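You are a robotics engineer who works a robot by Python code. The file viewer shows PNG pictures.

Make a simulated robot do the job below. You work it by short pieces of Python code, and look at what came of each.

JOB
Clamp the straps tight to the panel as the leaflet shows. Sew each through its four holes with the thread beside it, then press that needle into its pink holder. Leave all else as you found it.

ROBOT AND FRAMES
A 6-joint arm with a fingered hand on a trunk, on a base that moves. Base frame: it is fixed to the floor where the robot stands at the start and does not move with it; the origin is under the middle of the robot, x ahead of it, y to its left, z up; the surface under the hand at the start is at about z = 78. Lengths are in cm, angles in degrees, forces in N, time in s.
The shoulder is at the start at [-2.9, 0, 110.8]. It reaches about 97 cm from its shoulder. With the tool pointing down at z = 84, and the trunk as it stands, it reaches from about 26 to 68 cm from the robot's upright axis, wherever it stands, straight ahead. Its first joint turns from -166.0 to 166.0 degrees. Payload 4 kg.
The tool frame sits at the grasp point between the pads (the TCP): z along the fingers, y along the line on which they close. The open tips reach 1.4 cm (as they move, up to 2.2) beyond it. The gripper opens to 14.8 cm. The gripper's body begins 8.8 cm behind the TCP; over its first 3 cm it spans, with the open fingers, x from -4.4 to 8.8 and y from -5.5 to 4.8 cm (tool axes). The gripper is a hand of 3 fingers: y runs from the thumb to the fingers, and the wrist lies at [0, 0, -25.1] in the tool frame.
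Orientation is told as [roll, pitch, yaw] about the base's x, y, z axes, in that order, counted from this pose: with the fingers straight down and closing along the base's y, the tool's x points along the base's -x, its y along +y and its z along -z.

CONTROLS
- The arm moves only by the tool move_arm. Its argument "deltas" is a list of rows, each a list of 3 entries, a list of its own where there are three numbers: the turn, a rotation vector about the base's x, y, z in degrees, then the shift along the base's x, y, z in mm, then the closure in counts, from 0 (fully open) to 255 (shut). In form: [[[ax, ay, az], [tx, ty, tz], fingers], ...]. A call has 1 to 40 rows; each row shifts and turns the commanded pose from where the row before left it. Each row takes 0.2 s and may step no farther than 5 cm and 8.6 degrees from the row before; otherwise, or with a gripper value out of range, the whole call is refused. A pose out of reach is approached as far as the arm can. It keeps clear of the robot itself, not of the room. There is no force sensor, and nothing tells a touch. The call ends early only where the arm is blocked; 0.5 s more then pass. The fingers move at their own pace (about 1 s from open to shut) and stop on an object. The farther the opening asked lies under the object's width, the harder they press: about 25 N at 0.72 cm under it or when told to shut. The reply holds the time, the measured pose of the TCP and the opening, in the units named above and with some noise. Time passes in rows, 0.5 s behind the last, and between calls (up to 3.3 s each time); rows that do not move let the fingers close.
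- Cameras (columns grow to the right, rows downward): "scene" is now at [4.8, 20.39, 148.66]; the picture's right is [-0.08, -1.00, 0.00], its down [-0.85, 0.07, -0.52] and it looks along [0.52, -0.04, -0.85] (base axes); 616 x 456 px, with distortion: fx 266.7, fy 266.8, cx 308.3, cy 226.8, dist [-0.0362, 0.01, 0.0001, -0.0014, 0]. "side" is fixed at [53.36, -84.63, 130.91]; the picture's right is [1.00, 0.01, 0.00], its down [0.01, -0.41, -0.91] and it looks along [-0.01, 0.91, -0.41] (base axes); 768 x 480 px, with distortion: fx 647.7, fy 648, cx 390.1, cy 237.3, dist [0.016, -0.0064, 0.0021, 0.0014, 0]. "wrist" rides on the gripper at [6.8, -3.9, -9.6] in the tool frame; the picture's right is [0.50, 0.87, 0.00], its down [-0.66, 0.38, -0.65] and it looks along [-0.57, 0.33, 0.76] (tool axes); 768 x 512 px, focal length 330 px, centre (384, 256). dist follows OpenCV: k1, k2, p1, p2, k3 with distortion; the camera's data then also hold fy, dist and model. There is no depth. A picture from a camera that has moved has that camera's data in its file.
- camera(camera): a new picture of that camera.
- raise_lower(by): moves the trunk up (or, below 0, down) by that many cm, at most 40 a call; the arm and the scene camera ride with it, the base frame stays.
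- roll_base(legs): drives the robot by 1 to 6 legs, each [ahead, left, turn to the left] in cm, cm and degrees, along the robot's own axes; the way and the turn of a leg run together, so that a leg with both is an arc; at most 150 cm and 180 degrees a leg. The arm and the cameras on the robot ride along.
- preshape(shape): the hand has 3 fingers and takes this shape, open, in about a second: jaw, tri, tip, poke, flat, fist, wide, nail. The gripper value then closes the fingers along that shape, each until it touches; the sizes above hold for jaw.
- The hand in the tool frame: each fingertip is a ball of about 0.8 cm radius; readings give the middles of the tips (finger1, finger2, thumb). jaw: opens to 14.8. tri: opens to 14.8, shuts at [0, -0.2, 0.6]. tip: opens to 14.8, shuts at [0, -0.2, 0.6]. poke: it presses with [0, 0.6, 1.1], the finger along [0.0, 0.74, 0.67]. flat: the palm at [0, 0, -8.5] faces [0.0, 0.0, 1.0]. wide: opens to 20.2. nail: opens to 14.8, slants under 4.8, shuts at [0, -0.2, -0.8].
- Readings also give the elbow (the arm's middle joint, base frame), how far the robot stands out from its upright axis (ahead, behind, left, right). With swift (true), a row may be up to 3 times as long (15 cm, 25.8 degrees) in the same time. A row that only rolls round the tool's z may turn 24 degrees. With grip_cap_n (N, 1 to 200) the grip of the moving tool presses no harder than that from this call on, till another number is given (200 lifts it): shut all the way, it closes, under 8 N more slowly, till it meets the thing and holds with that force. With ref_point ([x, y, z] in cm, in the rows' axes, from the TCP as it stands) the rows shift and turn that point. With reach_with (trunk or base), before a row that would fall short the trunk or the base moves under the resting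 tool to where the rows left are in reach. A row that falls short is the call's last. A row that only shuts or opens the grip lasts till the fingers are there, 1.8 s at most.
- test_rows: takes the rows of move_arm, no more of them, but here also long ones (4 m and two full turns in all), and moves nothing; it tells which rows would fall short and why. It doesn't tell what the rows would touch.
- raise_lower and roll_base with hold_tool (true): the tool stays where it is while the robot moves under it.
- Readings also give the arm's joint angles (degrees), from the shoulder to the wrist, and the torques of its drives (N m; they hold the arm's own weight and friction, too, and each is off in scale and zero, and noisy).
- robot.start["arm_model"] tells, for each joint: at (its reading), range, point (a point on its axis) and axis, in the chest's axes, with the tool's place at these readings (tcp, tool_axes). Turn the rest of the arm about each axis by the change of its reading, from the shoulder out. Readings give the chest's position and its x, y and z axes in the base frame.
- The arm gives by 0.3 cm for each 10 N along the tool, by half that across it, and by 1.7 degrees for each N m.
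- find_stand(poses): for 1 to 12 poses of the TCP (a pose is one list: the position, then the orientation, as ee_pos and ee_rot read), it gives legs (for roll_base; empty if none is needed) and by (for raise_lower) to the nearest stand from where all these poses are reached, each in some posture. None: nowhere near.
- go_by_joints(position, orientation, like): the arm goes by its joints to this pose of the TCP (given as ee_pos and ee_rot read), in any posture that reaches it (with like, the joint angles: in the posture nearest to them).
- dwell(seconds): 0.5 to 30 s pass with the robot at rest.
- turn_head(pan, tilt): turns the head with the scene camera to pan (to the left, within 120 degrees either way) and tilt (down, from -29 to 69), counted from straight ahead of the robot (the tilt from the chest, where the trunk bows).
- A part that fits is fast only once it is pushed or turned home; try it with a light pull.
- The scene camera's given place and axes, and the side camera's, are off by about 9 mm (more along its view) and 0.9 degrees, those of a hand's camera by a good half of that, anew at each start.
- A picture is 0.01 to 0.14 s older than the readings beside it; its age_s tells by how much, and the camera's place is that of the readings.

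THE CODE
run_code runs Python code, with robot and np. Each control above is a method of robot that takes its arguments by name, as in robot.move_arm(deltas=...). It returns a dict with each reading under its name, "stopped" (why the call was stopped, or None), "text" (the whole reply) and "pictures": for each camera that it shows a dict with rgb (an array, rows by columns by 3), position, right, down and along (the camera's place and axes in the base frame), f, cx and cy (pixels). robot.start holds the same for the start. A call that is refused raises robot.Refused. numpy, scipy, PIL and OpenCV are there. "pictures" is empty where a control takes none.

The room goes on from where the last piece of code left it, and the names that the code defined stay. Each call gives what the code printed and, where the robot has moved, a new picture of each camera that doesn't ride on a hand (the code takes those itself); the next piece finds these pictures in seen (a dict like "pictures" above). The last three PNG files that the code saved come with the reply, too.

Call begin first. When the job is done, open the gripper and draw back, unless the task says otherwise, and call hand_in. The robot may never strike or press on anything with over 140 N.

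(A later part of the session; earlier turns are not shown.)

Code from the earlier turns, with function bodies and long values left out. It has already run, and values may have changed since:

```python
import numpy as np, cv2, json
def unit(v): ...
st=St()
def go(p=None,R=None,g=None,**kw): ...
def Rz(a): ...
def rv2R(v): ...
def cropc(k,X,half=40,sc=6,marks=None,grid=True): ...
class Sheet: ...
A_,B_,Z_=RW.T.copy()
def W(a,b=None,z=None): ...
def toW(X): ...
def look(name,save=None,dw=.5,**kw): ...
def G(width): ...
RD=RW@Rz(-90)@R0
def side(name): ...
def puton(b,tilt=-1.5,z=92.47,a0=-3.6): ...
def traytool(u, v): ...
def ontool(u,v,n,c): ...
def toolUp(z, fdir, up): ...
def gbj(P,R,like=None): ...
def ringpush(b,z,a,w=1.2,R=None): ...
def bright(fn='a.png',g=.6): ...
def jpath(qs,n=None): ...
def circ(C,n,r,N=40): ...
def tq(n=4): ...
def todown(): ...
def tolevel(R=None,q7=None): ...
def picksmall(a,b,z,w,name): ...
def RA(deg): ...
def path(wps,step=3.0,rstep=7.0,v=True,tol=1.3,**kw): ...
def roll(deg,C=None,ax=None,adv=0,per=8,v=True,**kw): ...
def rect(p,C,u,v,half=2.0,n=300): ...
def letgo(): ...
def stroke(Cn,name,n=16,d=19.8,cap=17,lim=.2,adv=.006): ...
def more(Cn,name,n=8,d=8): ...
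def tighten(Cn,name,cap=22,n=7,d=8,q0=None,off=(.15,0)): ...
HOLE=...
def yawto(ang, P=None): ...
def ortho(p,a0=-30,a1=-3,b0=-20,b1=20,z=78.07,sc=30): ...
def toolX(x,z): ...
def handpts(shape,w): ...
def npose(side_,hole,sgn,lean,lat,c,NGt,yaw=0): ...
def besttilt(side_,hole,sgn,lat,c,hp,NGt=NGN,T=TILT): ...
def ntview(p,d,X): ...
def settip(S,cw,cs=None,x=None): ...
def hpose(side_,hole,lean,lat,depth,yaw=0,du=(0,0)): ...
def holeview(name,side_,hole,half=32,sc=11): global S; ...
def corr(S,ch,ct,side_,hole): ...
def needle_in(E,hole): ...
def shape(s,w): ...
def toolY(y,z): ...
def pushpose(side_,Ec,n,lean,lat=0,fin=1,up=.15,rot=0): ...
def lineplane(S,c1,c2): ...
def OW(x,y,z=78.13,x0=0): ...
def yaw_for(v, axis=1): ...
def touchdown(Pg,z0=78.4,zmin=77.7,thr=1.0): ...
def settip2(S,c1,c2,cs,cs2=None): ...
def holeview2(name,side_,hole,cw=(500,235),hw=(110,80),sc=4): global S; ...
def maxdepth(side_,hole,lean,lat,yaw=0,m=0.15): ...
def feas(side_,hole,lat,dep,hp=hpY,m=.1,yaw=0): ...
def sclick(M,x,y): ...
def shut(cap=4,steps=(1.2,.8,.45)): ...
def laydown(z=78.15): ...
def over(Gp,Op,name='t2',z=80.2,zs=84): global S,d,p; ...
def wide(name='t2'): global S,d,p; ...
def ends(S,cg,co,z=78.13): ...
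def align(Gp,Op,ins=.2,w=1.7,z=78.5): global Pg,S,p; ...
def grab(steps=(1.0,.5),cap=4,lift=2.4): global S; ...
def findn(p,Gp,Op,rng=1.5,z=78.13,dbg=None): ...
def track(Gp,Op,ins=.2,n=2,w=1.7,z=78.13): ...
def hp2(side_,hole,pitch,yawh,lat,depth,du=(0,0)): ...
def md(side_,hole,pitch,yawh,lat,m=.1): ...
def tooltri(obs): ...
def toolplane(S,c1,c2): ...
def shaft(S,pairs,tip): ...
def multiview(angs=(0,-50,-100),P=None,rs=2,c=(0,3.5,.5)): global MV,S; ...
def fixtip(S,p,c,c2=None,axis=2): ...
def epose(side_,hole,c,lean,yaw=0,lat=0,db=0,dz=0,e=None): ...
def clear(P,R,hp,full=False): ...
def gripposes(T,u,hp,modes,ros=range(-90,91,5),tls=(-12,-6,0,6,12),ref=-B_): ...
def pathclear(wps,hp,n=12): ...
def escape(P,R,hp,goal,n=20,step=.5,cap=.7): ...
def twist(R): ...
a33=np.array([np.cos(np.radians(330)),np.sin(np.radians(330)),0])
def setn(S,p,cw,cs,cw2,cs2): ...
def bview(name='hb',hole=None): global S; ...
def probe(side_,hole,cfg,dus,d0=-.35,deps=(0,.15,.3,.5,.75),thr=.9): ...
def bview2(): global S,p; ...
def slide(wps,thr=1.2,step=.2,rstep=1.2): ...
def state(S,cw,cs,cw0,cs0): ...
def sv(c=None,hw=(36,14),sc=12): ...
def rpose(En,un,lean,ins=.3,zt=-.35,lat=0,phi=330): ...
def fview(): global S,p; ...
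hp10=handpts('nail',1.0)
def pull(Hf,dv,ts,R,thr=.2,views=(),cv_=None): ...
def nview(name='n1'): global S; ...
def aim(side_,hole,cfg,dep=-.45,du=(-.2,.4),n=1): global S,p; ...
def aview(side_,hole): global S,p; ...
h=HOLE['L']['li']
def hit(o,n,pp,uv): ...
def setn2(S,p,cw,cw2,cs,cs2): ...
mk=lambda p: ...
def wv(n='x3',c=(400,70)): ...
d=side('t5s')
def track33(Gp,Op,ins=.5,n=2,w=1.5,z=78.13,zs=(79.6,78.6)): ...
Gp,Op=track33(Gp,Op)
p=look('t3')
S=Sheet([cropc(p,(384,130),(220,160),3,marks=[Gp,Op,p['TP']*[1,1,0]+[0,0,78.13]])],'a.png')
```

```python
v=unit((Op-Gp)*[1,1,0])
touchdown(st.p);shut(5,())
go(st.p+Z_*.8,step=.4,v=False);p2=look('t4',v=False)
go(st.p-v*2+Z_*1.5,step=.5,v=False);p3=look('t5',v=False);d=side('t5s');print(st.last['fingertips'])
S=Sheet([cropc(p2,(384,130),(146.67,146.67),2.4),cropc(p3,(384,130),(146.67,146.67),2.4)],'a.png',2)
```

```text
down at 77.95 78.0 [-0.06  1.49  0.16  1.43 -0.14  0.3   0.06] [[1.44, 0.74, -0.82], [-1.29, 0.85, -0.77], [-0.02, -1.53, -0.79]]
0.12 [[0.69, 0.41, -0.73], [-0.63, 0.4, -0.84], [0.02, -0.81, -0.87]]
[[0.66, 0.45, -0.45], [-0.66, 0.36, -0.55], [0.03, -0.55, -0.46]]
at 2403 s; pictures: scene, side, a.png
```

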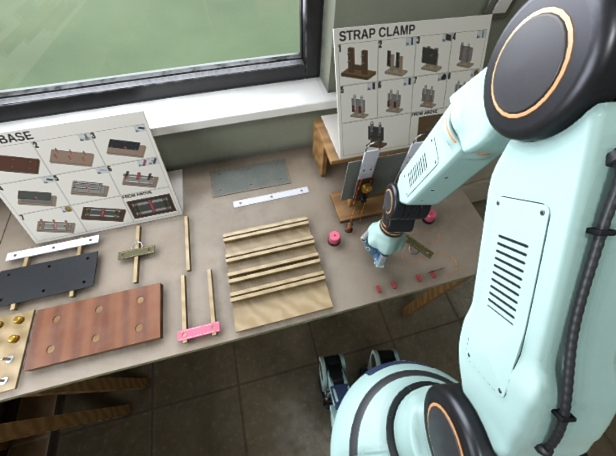

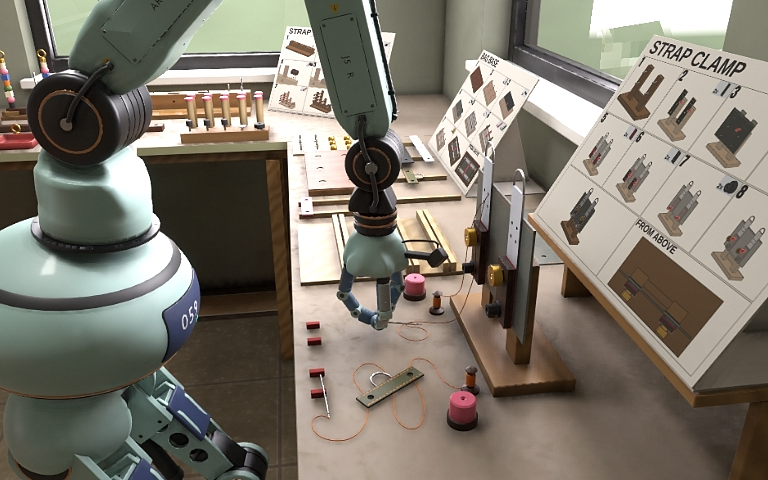

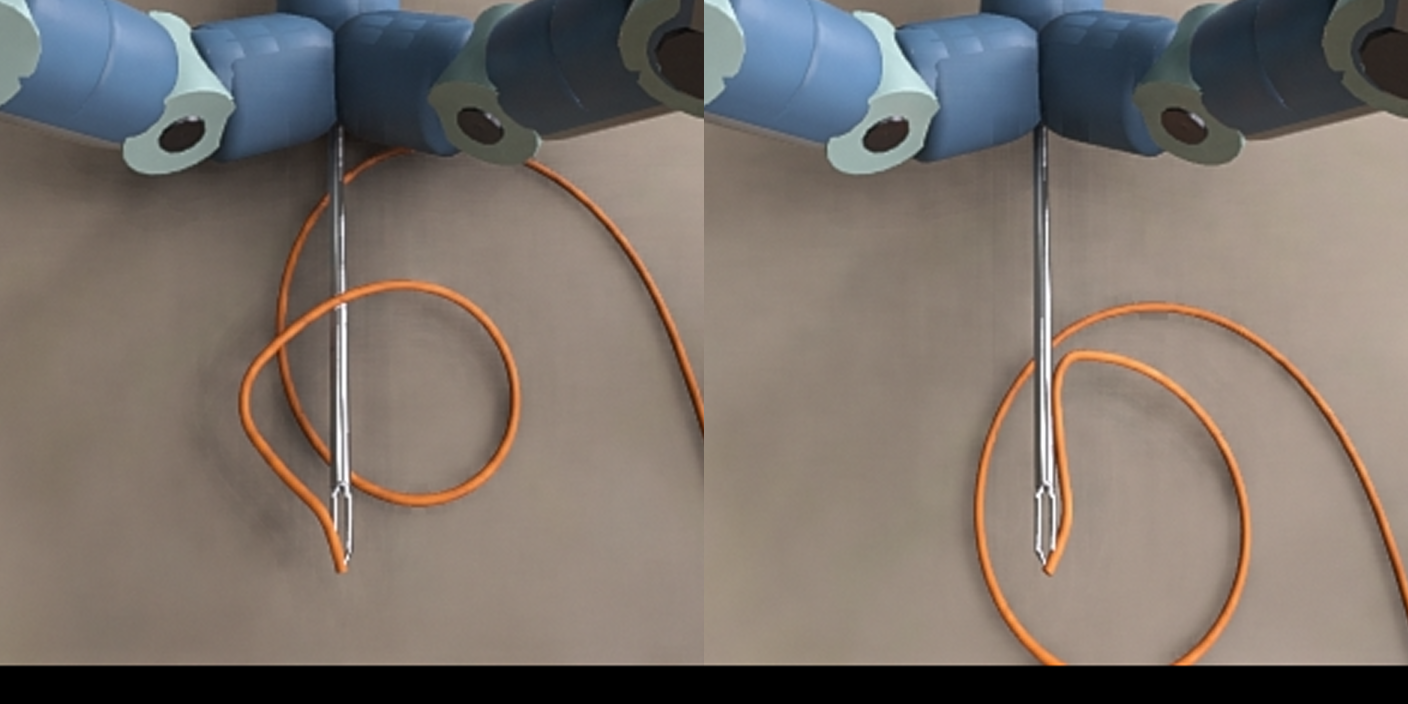

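```python
go(W(-16,4,90),Rz(-125)@RD,step=.8,rstep=1.5,v=False);go(W(-12,4.8,97.8),rv2R(A_*np.radians(10))@Rz(-120)@RD,step=.6,rstep=1.2,v=False)
st.nt=a33*6.9+[0,0,.2];st.ng=a33*-.25+[0,0,.2]
p=nview();print(st.last['fingertips'])
```

```text
loc n 0 corr [0. 0. 0. 0. 0. 0.] tool W [-12.01   4.85  97.69] vs cmd [-0.01  0.05 -0.11] [-0.19  0.13  0.05]
[[0.66, 0.45, -0.45], [-0.65, 0.44, -0.53], [0.03, -0.55, -0.46]]
at 2410 s; pictures: scene, side, a.png
```

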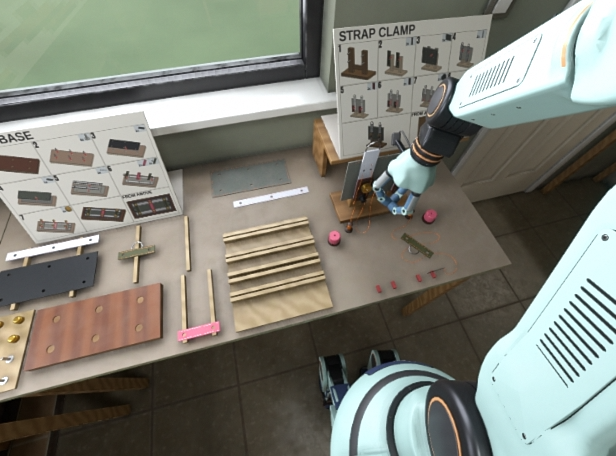

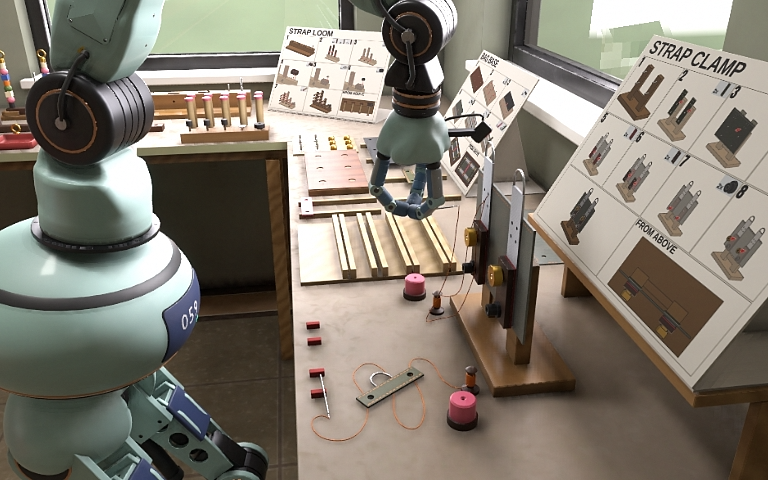

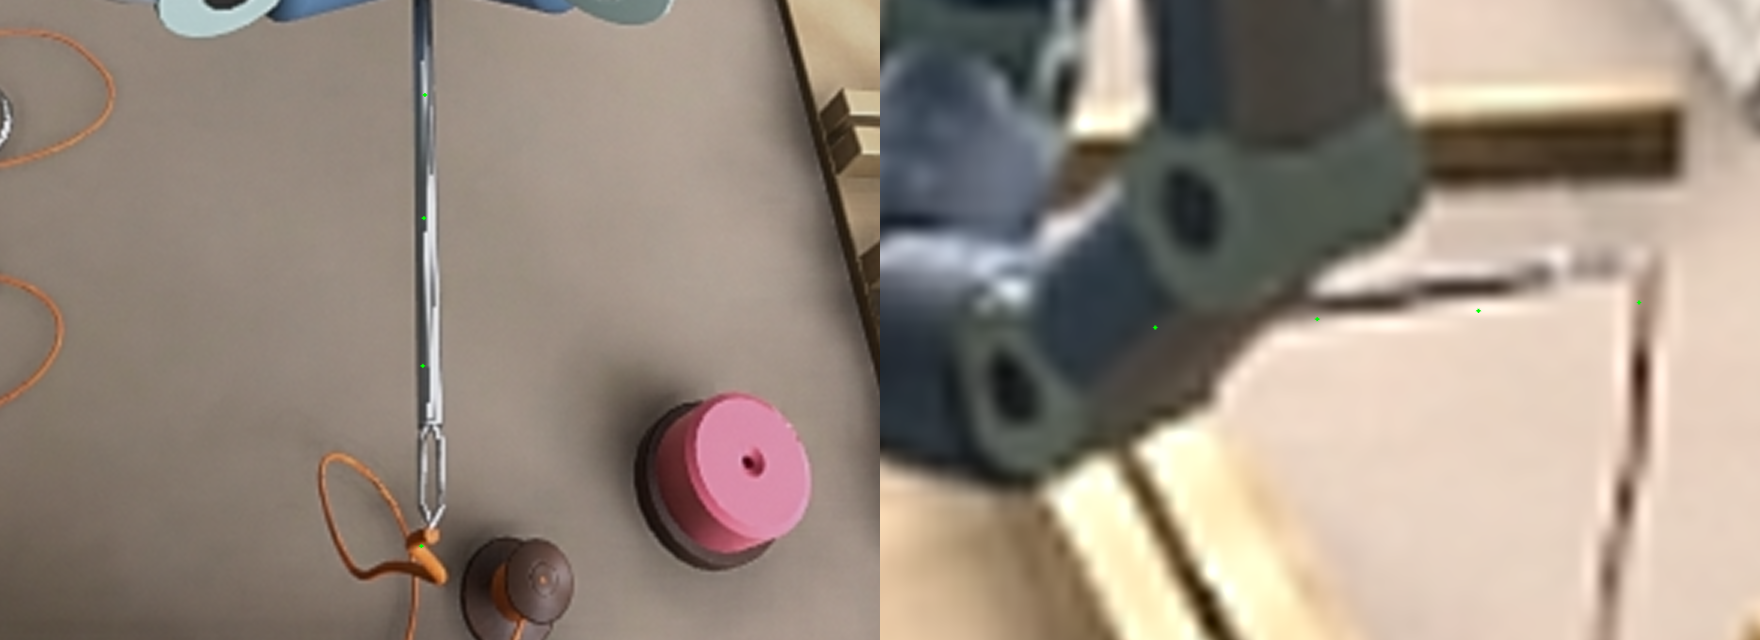

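```python
setn2(S,p,(432,535),(423,10),(1530,280),(1330,303))
cfg=(0,0,-10);print([round(float(clear(*hp2(-1,h,*cfg,dep),hp10,True)[0]),2) for dep in (-.9,-.6,-.2,.3,.8,1.5,2.5)])
du=aim(-1,h,cfg,dep=-.7,du=(-.1,.15),n=1)
```

```text
lead [ 5.89 -3.51 -0.09] [-5.15  4.93 97.77] held [-0.21  0.19  0.33] pitch up 3.4 dir -31.3
[0.28, 0.42, 0.65, 0.99, 1.16, 0.52, -0.23]
lead [-1.43  5.2  97.43] wanted [-1.52  5.25 97.42] du [-0.04  0.13] nloc 0
at 2414 s; pictures: scene, side, a.png
```

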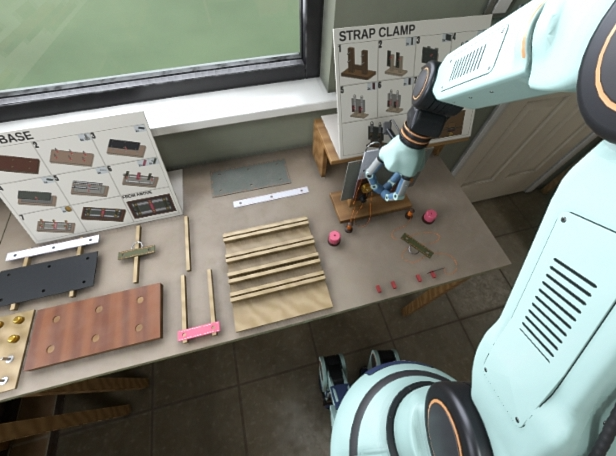

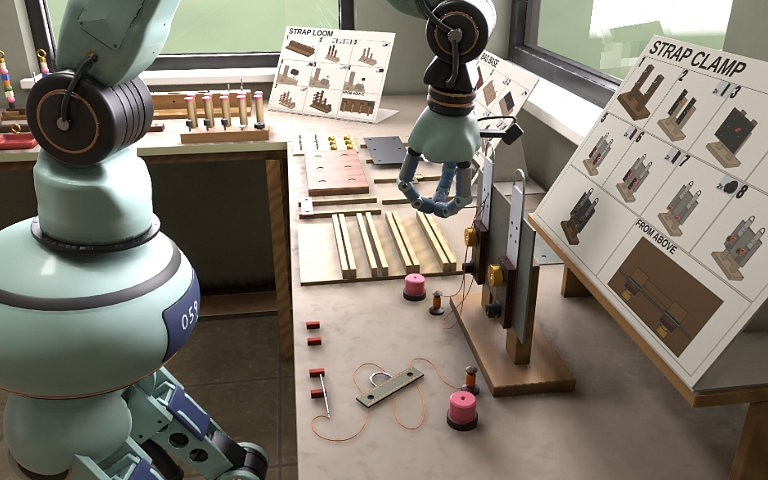

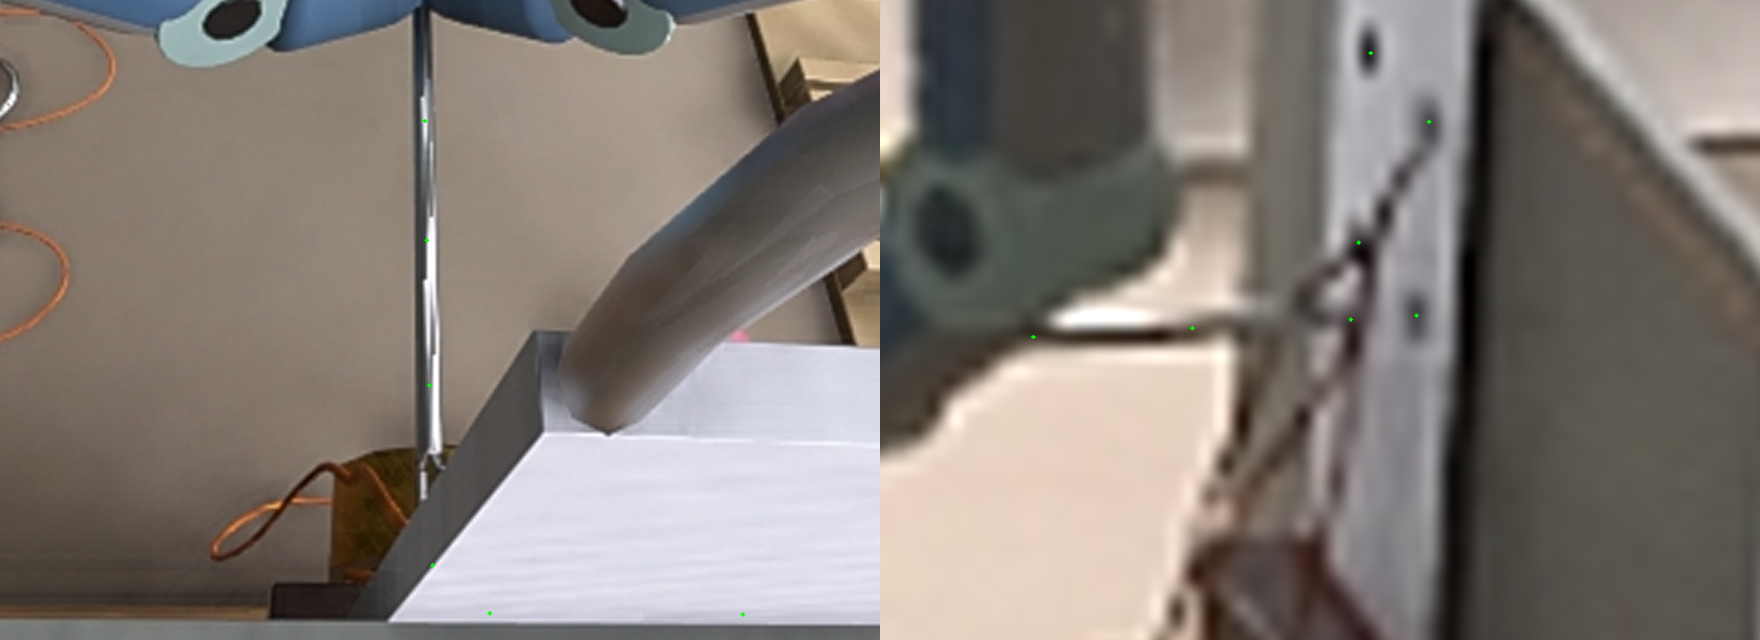

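```python
res=probe(-1,h,cfg,[(-.2,.2)],d0=-.4,deps=(-.2,-.05,.1,.25,.4,.6,.8,1.1),thr=.8)
print(res);aview(-1,h)
```

```text
du (-0.2, 0.2) depth -0.05 F [0.3, 1.3]
None
at 2418 s; pictures: scene, side, a.png
```

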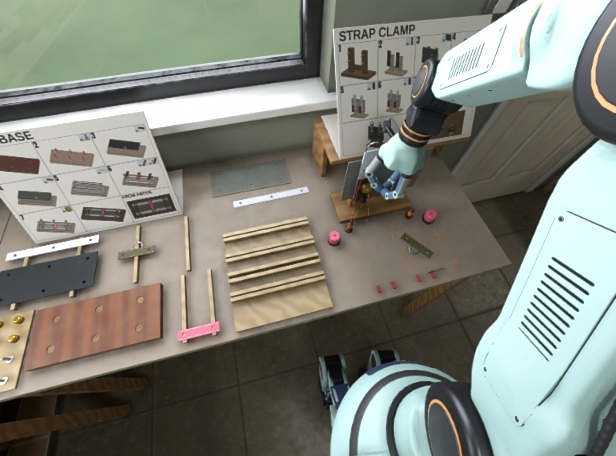

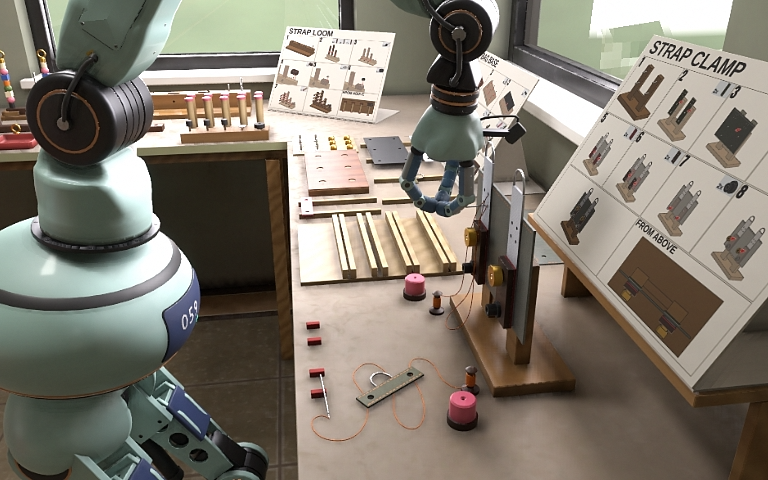

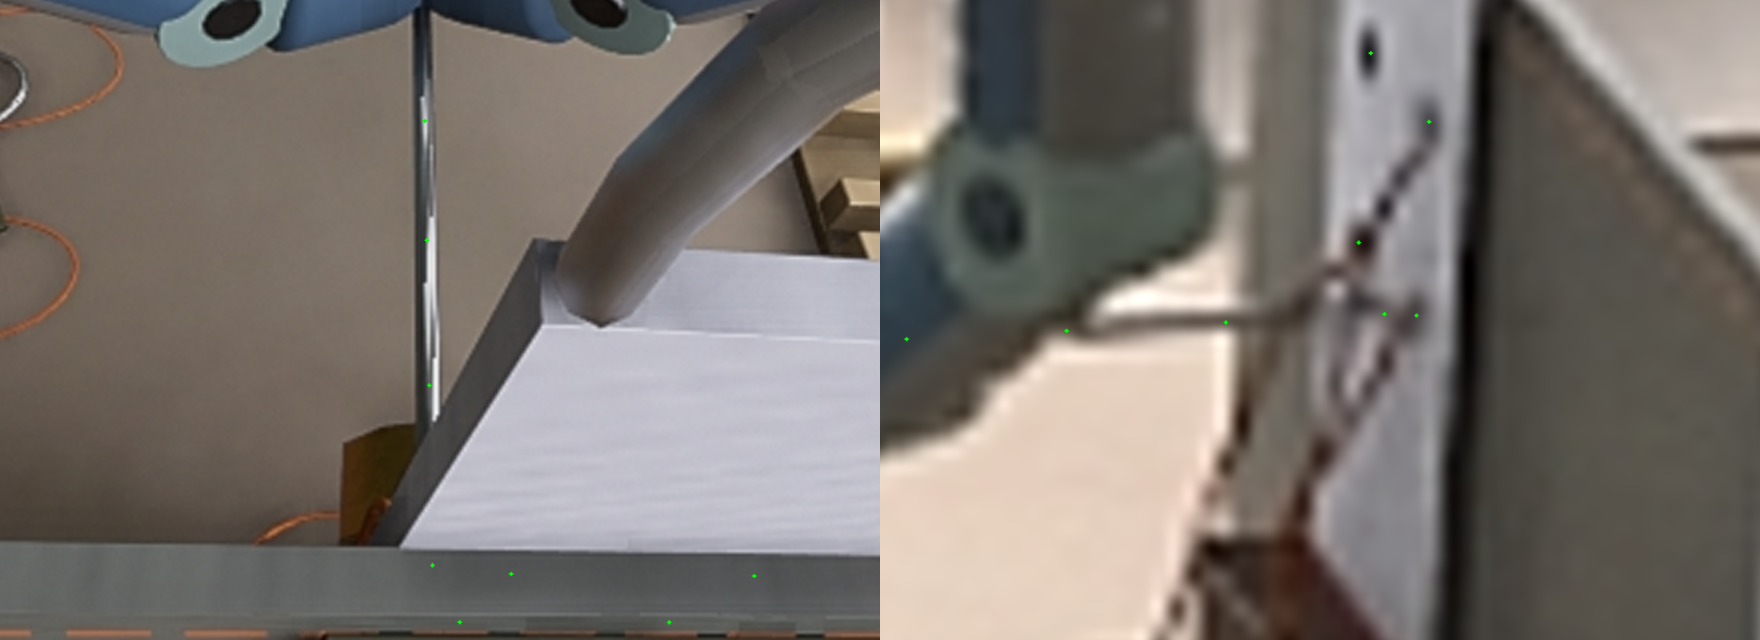

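```python
du=(-.2,.2)
for pt in (-6,-9,-12):
    P,R=hp2(-1,h,pt,0,-10,-.3,du=du);print(pt,toW(P+R@[6.95,-4.22,-9.88]),[round(float(clear(*hp2(-1,h,pt,0,-10,dep,du=du),hp10,True)[0]),2) for dep in (-.6,-.3,.3,.8)])
cfgv=(-12,0,-10)
go(*hp2(-1,h,*cfgv,-.35,du=du),step=.3,rstep=1.5,v=False)
def eview(side_=-1):
    global S,p
    p=look('x2',v=False);af=-.82 if side_<0 else .1;T=p['TP']+p['TR']@st.nt;print('lead',toW(T))
    mk=[W(af,*x) for x in HOLE['L' if h[0]>0 else 'R'].values()]+[T]
    S=Sheet([cropc(p,T,(55,40),8,marks=mk),cropc(side('s'),W(af+side_*.8,*h),(27.5,20),16,marks=mk)],'a.png')
eview()
```

```text
-6 [ -0.28   3.42 107.24] [0.4, 0.46, 0.68, 0.94]
-9 [ -0.79   3.42 107.23] [0.39, 0.42, 0.54, 0.73]
-12 [ -1.29   3.42 107.2 ] [0.42, 0.42, 0.49, 0.6]
lead [-1.16  5.03 97.34]
at 2421 s; pictures: scene, side, a.png
```

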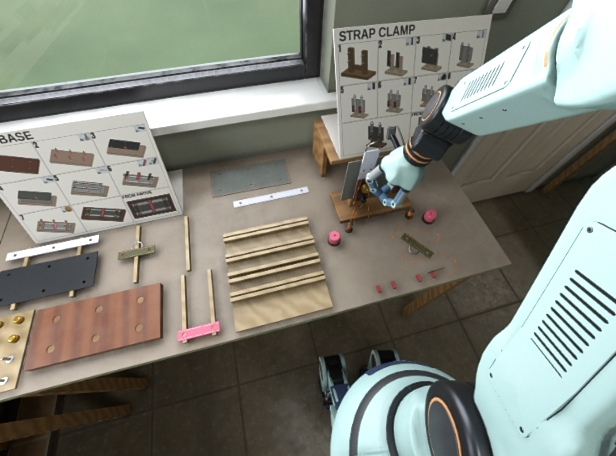

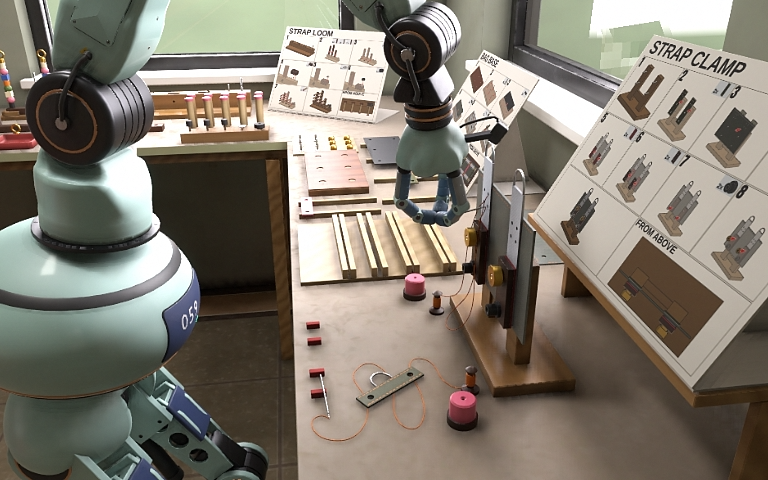

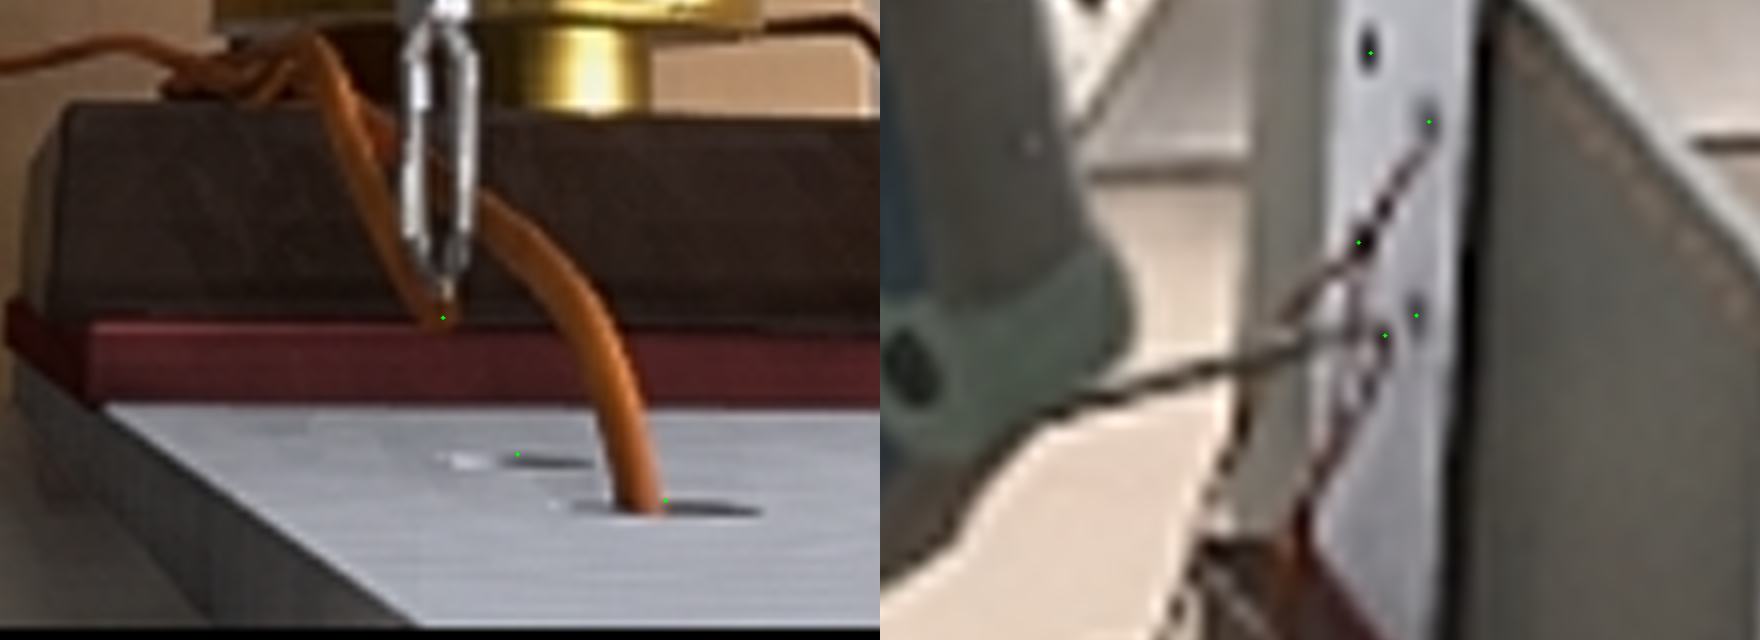

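```python
du=(.04,.2)
res=probe(-1,h,cfgv,[du],d0=-.3,deps=(-.1,.05,.2,.35),thr=.8)
eview()
```

```text
du (0.04, 0.2) depth 0.35 F [0.1, 0.1, 0.8, 2.4]
lead [-1.    5.26 97.31]
at 2425 s; pictures: scene, side, a.png
```

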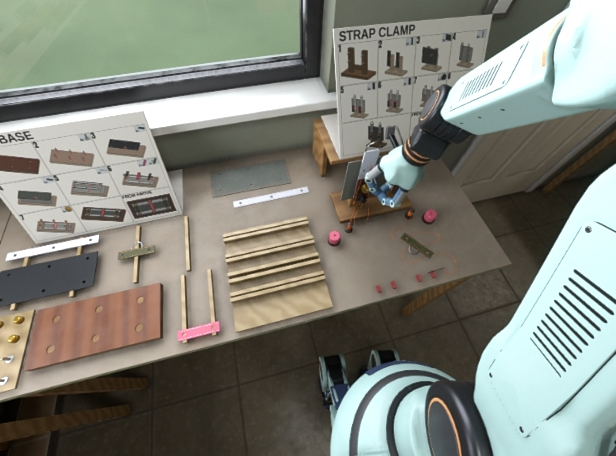

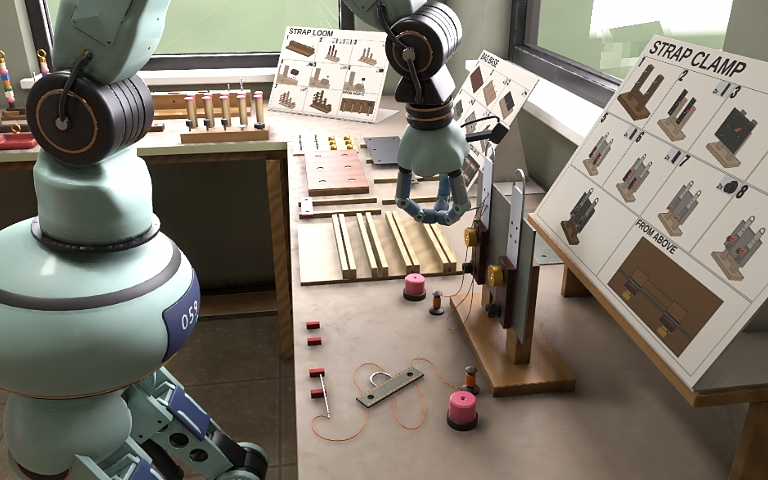

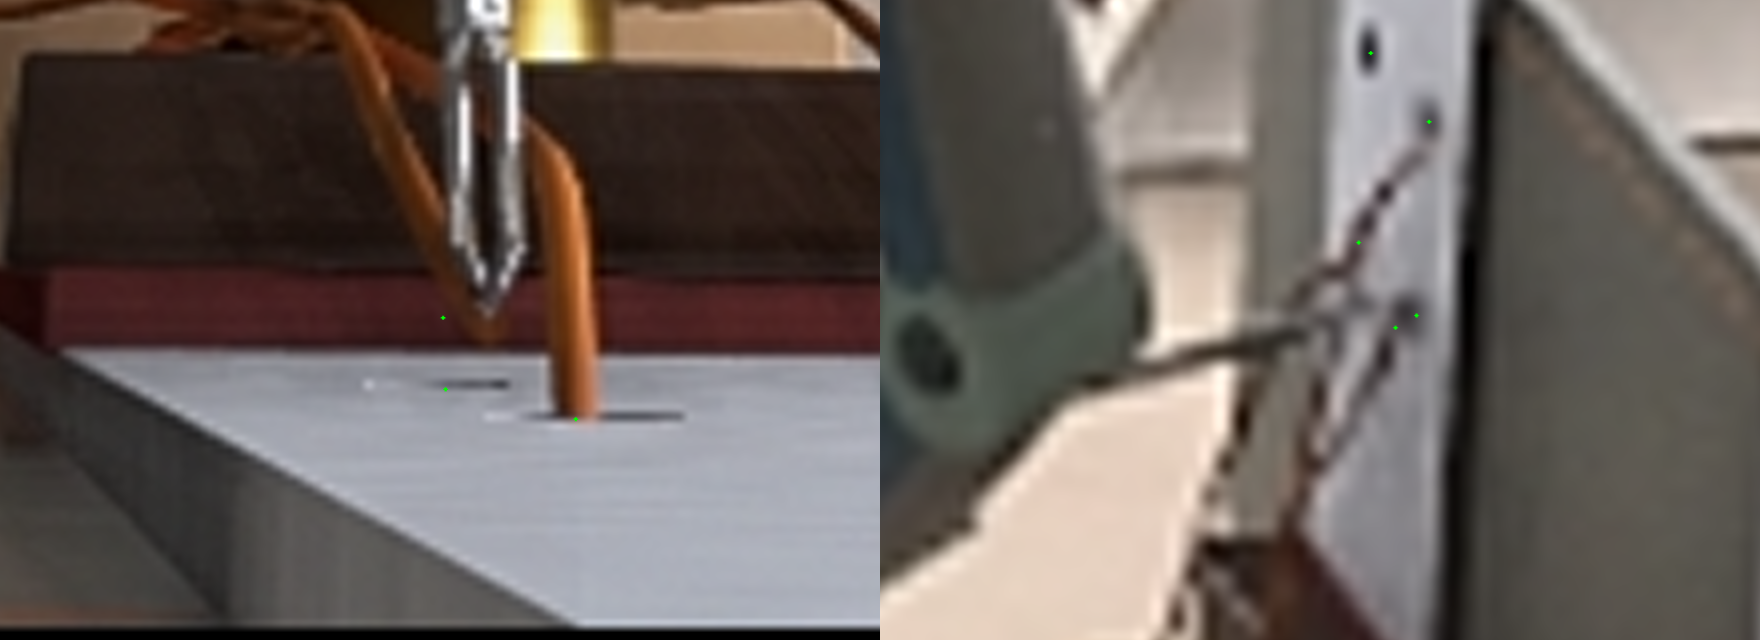

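```python
st.nt=st.nt+p['TR'].T@(B_*.12+Z_*.14+A_*.02)
cfg=(-2,0,-10)
du=aim(-1,h,cfg,dep=-.45,du=(.02,.25),n=1)
res=probe(-1,h,cfg,[(du[0]-.03,du[1]+.03)],d0=-.3,deps=(-.05,.1,.25,.4,.6,.8,1.1),thr=1.0)
print(res);aview(-1,h)
```

```text
lead [-1.16  5.19 97.35] wanted [-1.27  5.25 97.39] du [-0.03  0.12] nloc 0
du (np.float64(-0.05700710214921599), np.float64(0.1464612128523146)) depth 0.25 F [0.2, 0.2, 2.3]
None
at 2434 s; pictures: scene, side, a.png
```

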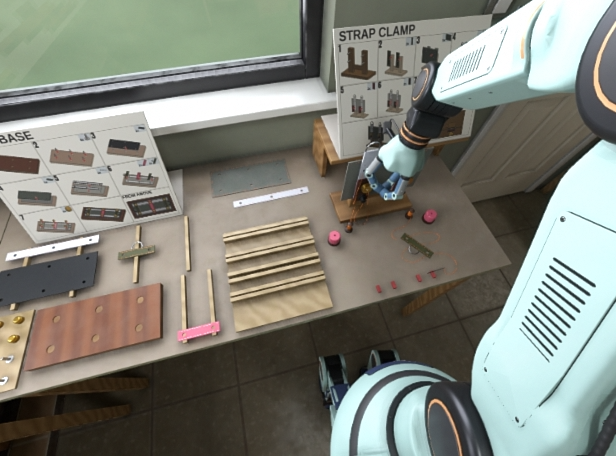

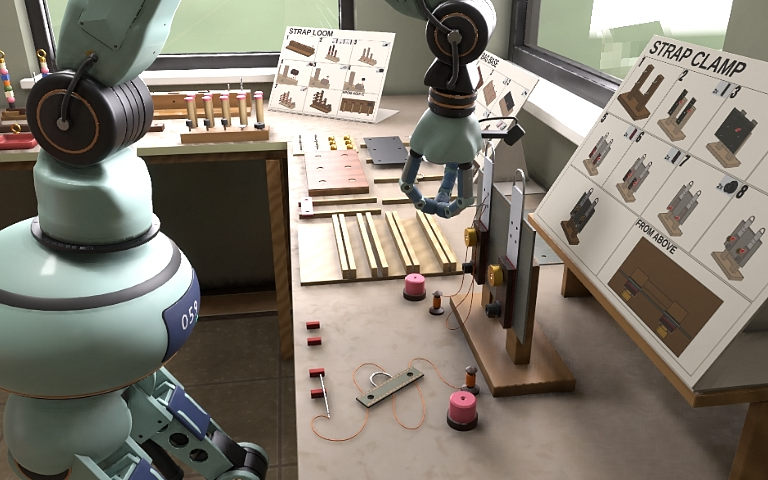

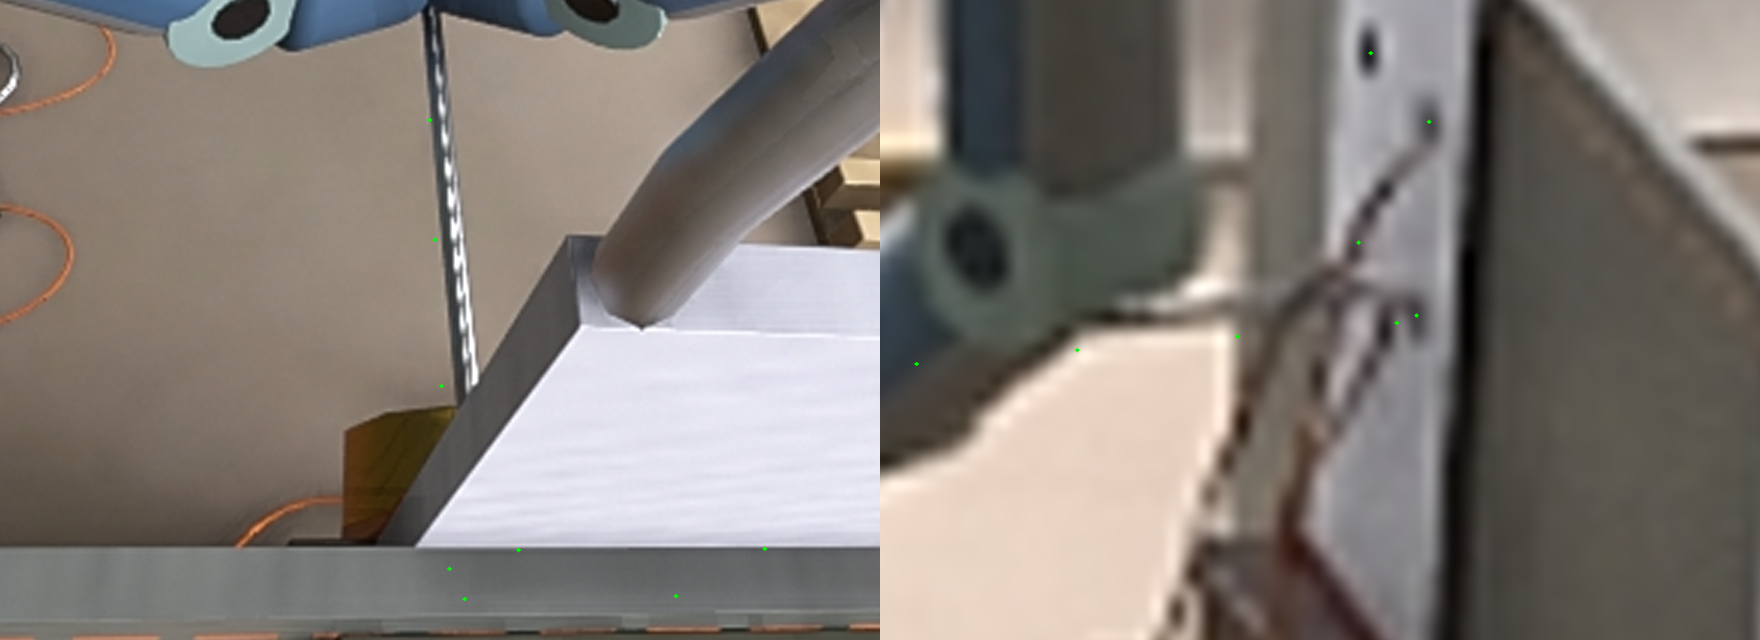

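```python
st.nt=st.nt+p['TR'].T@(B_*.27+Z_*.22)
go(*hp2(-1,h,*cfg,-.9,du=du),step=.3,rstep=1.5,v=False)
go(*hp2(-1,h,-10,0,-10,-1.0,du=du),step=.3,rstep=1.5,v=False)
p=nview();print(st.last['fingertips'])
```

```text
loc n 3 corr [ 0.1  -0.02 -0.05 -0.02 -0.05 -0.02] tool W [-8.52  5.11 96.3 ] vs cmd [ 0.14 -0.1  -0.09] [-0.11  0.11  0.04]
[[0.54, 0.29, -0.61], [-0.53, 0.32, -0.6], [-0.1, -0.37, -0.59]]
at 2437 s; pictures: scene, side, a.png
```

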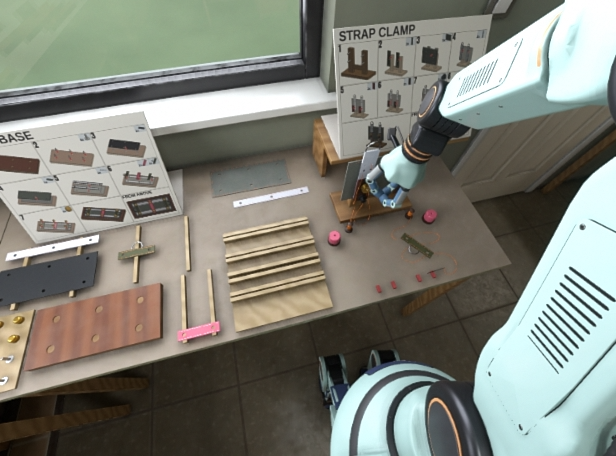

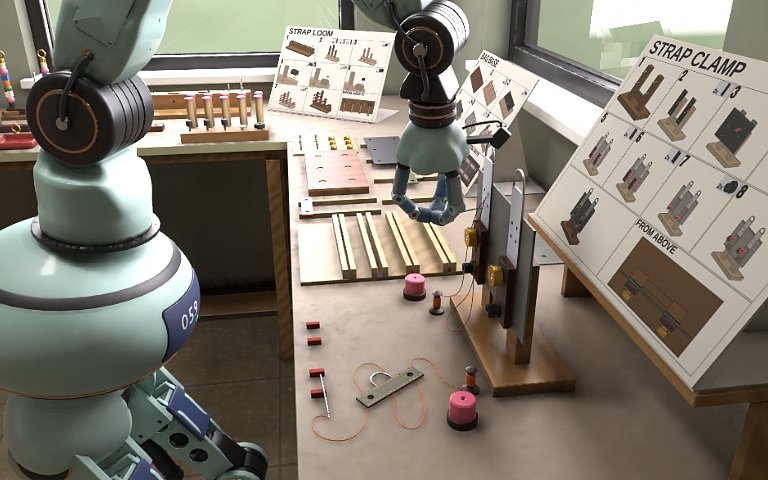

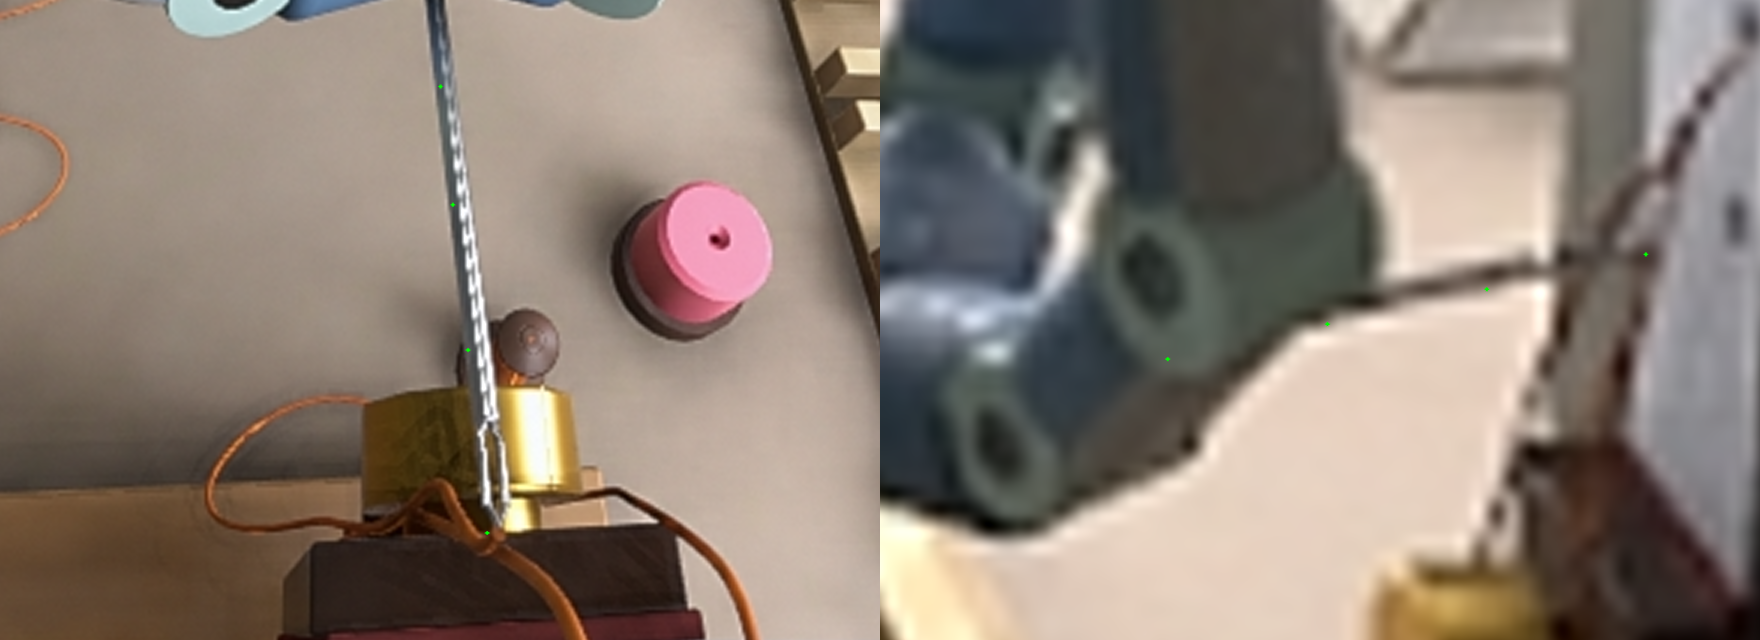

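```python
setn2(S,p,(497,535),(438,10),(1520,270),(1380,293))
T=p['TP']+p['TR']@st.nt;d=side('s')
S=Sheet([cropc(p,T,(55,40),8),cropc(d,T-Z_*2,(44,32),10)],'a.png')
```

```text
lead [ 5.66 -3.99 -0.37] [-1.64  5.21 97.19] held [-0.18  0.13 -0.15] pitch up 1.8 dir -35.2
at 2437 s; pictures: a.png
```

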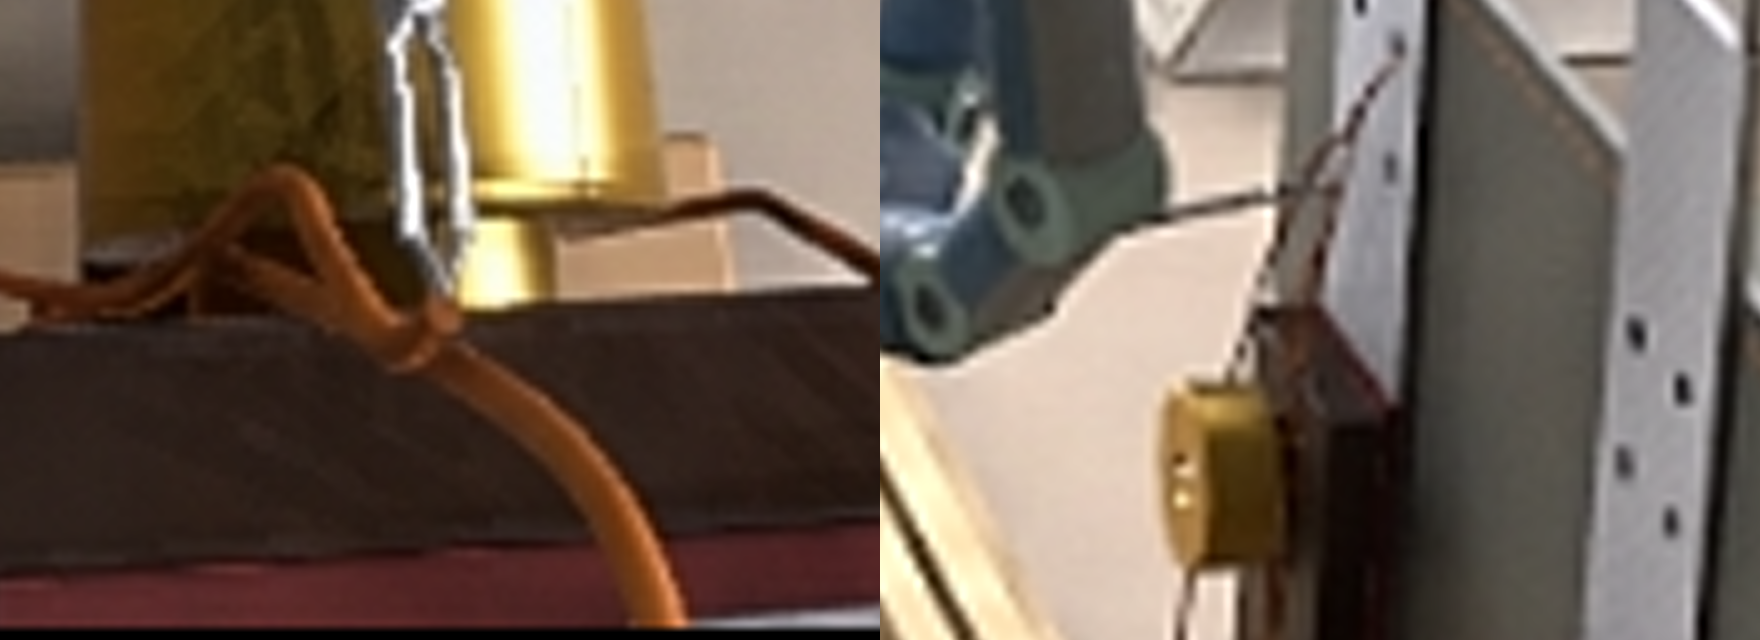

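```python
cfgv=(-10,0,-10)
du=aim(-1,h,cfgv,dep=-.4,du=(-.03,.15),n=1)
eview()
```

```text
lead [-1.18  5.26 97.36] wanted [-1.21  5.25 97.27] du [0.08 0.19] nloc 0
lead [-1.18  5.26 97.36]
at 2440 s; pictures: scene, side, a.png
```

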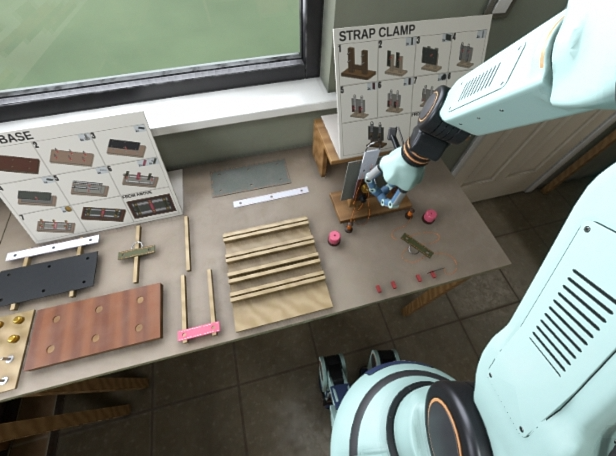

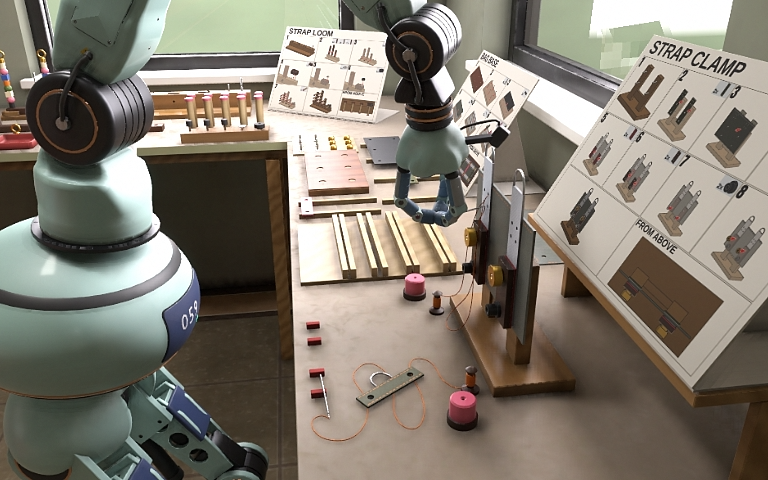

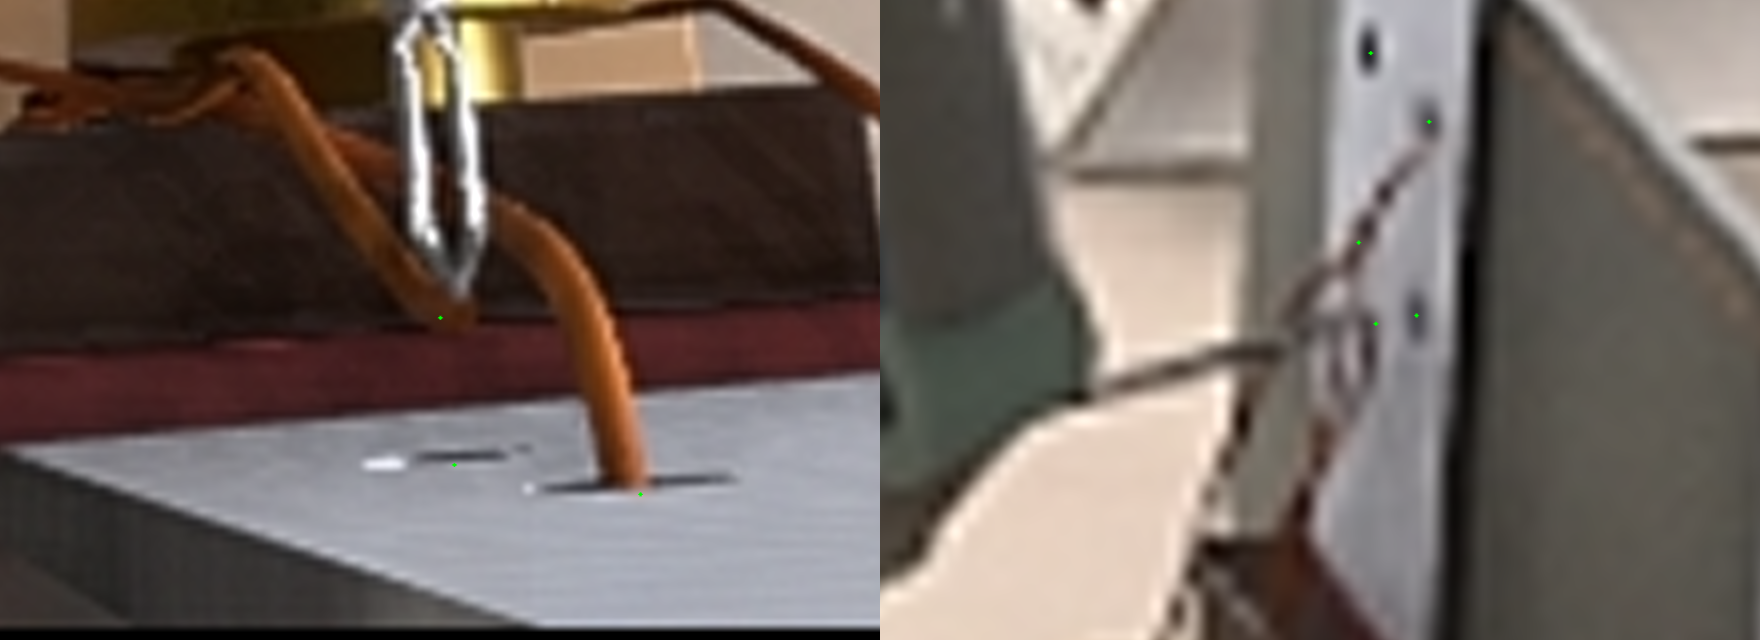

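```python
du=(-.01,.14);go(*hp2(-1,h,*cfgv,-.3,du=du),step=.15,v=False);t0=tq(2);fr=[];fs=[]
for dep in (-.1,.05,.15,.25,.35,.45):
    go(*hp2(-1,h,*cfgv,dep,du=du),step=.15,v=False);p=look('x',v=False);t=np.array(st.last['joint torques'])-t0;print(dep,np.round(t,2),toW(p['TP']+p['TR']@st.nt))
    T=p['TP']+p['TR']@st.nt
    fr.append(cropc(p,T,(30,24),7,marks=[T,W(-.82,*h)]));fs.append(cropc(side('s'),W(-1.3,h[0],h[1]-.5),(15,12),14,marks=[T,W(-.82,*h)]))
    if np.hypot(t[5],t[4]*.5)>.3: break
S=Sheet(fr[-4:]+fs[-4:],'a.png',len(fr[-4:]))
```

```text
-0.1 [ 0.07  0.15 -0.03  0.29 -0.06 -0.03 -0.03] [-0.96  5.24 97.42]
0.05 [-0.02 -0.23  0.12  0.02  0.    0.01 -0.04] [-0.68  5.18 97.38]
0.15 [ 0.06 -0.04 -0.01 -0.02 -0.01  0.04  0.03] [-0.55  5.1  97.39]
0.25 [-0.14  0.02 -0.05  0.2  -0.04 -0.02 -0.05] [-0.56  5.17 97.42]
0.35 [-0.03 -0.18 -0.16  0.02 -0.03 -0.02 -0.05] [-0.39  5.19 97.39]
0.45 [ 0.28 -0.1   0.01  0.31 -0.01 -0.03 -0.05] [-0.33  5.2  97.45]
at 2449 s; pictures: scene, side, a.png
```

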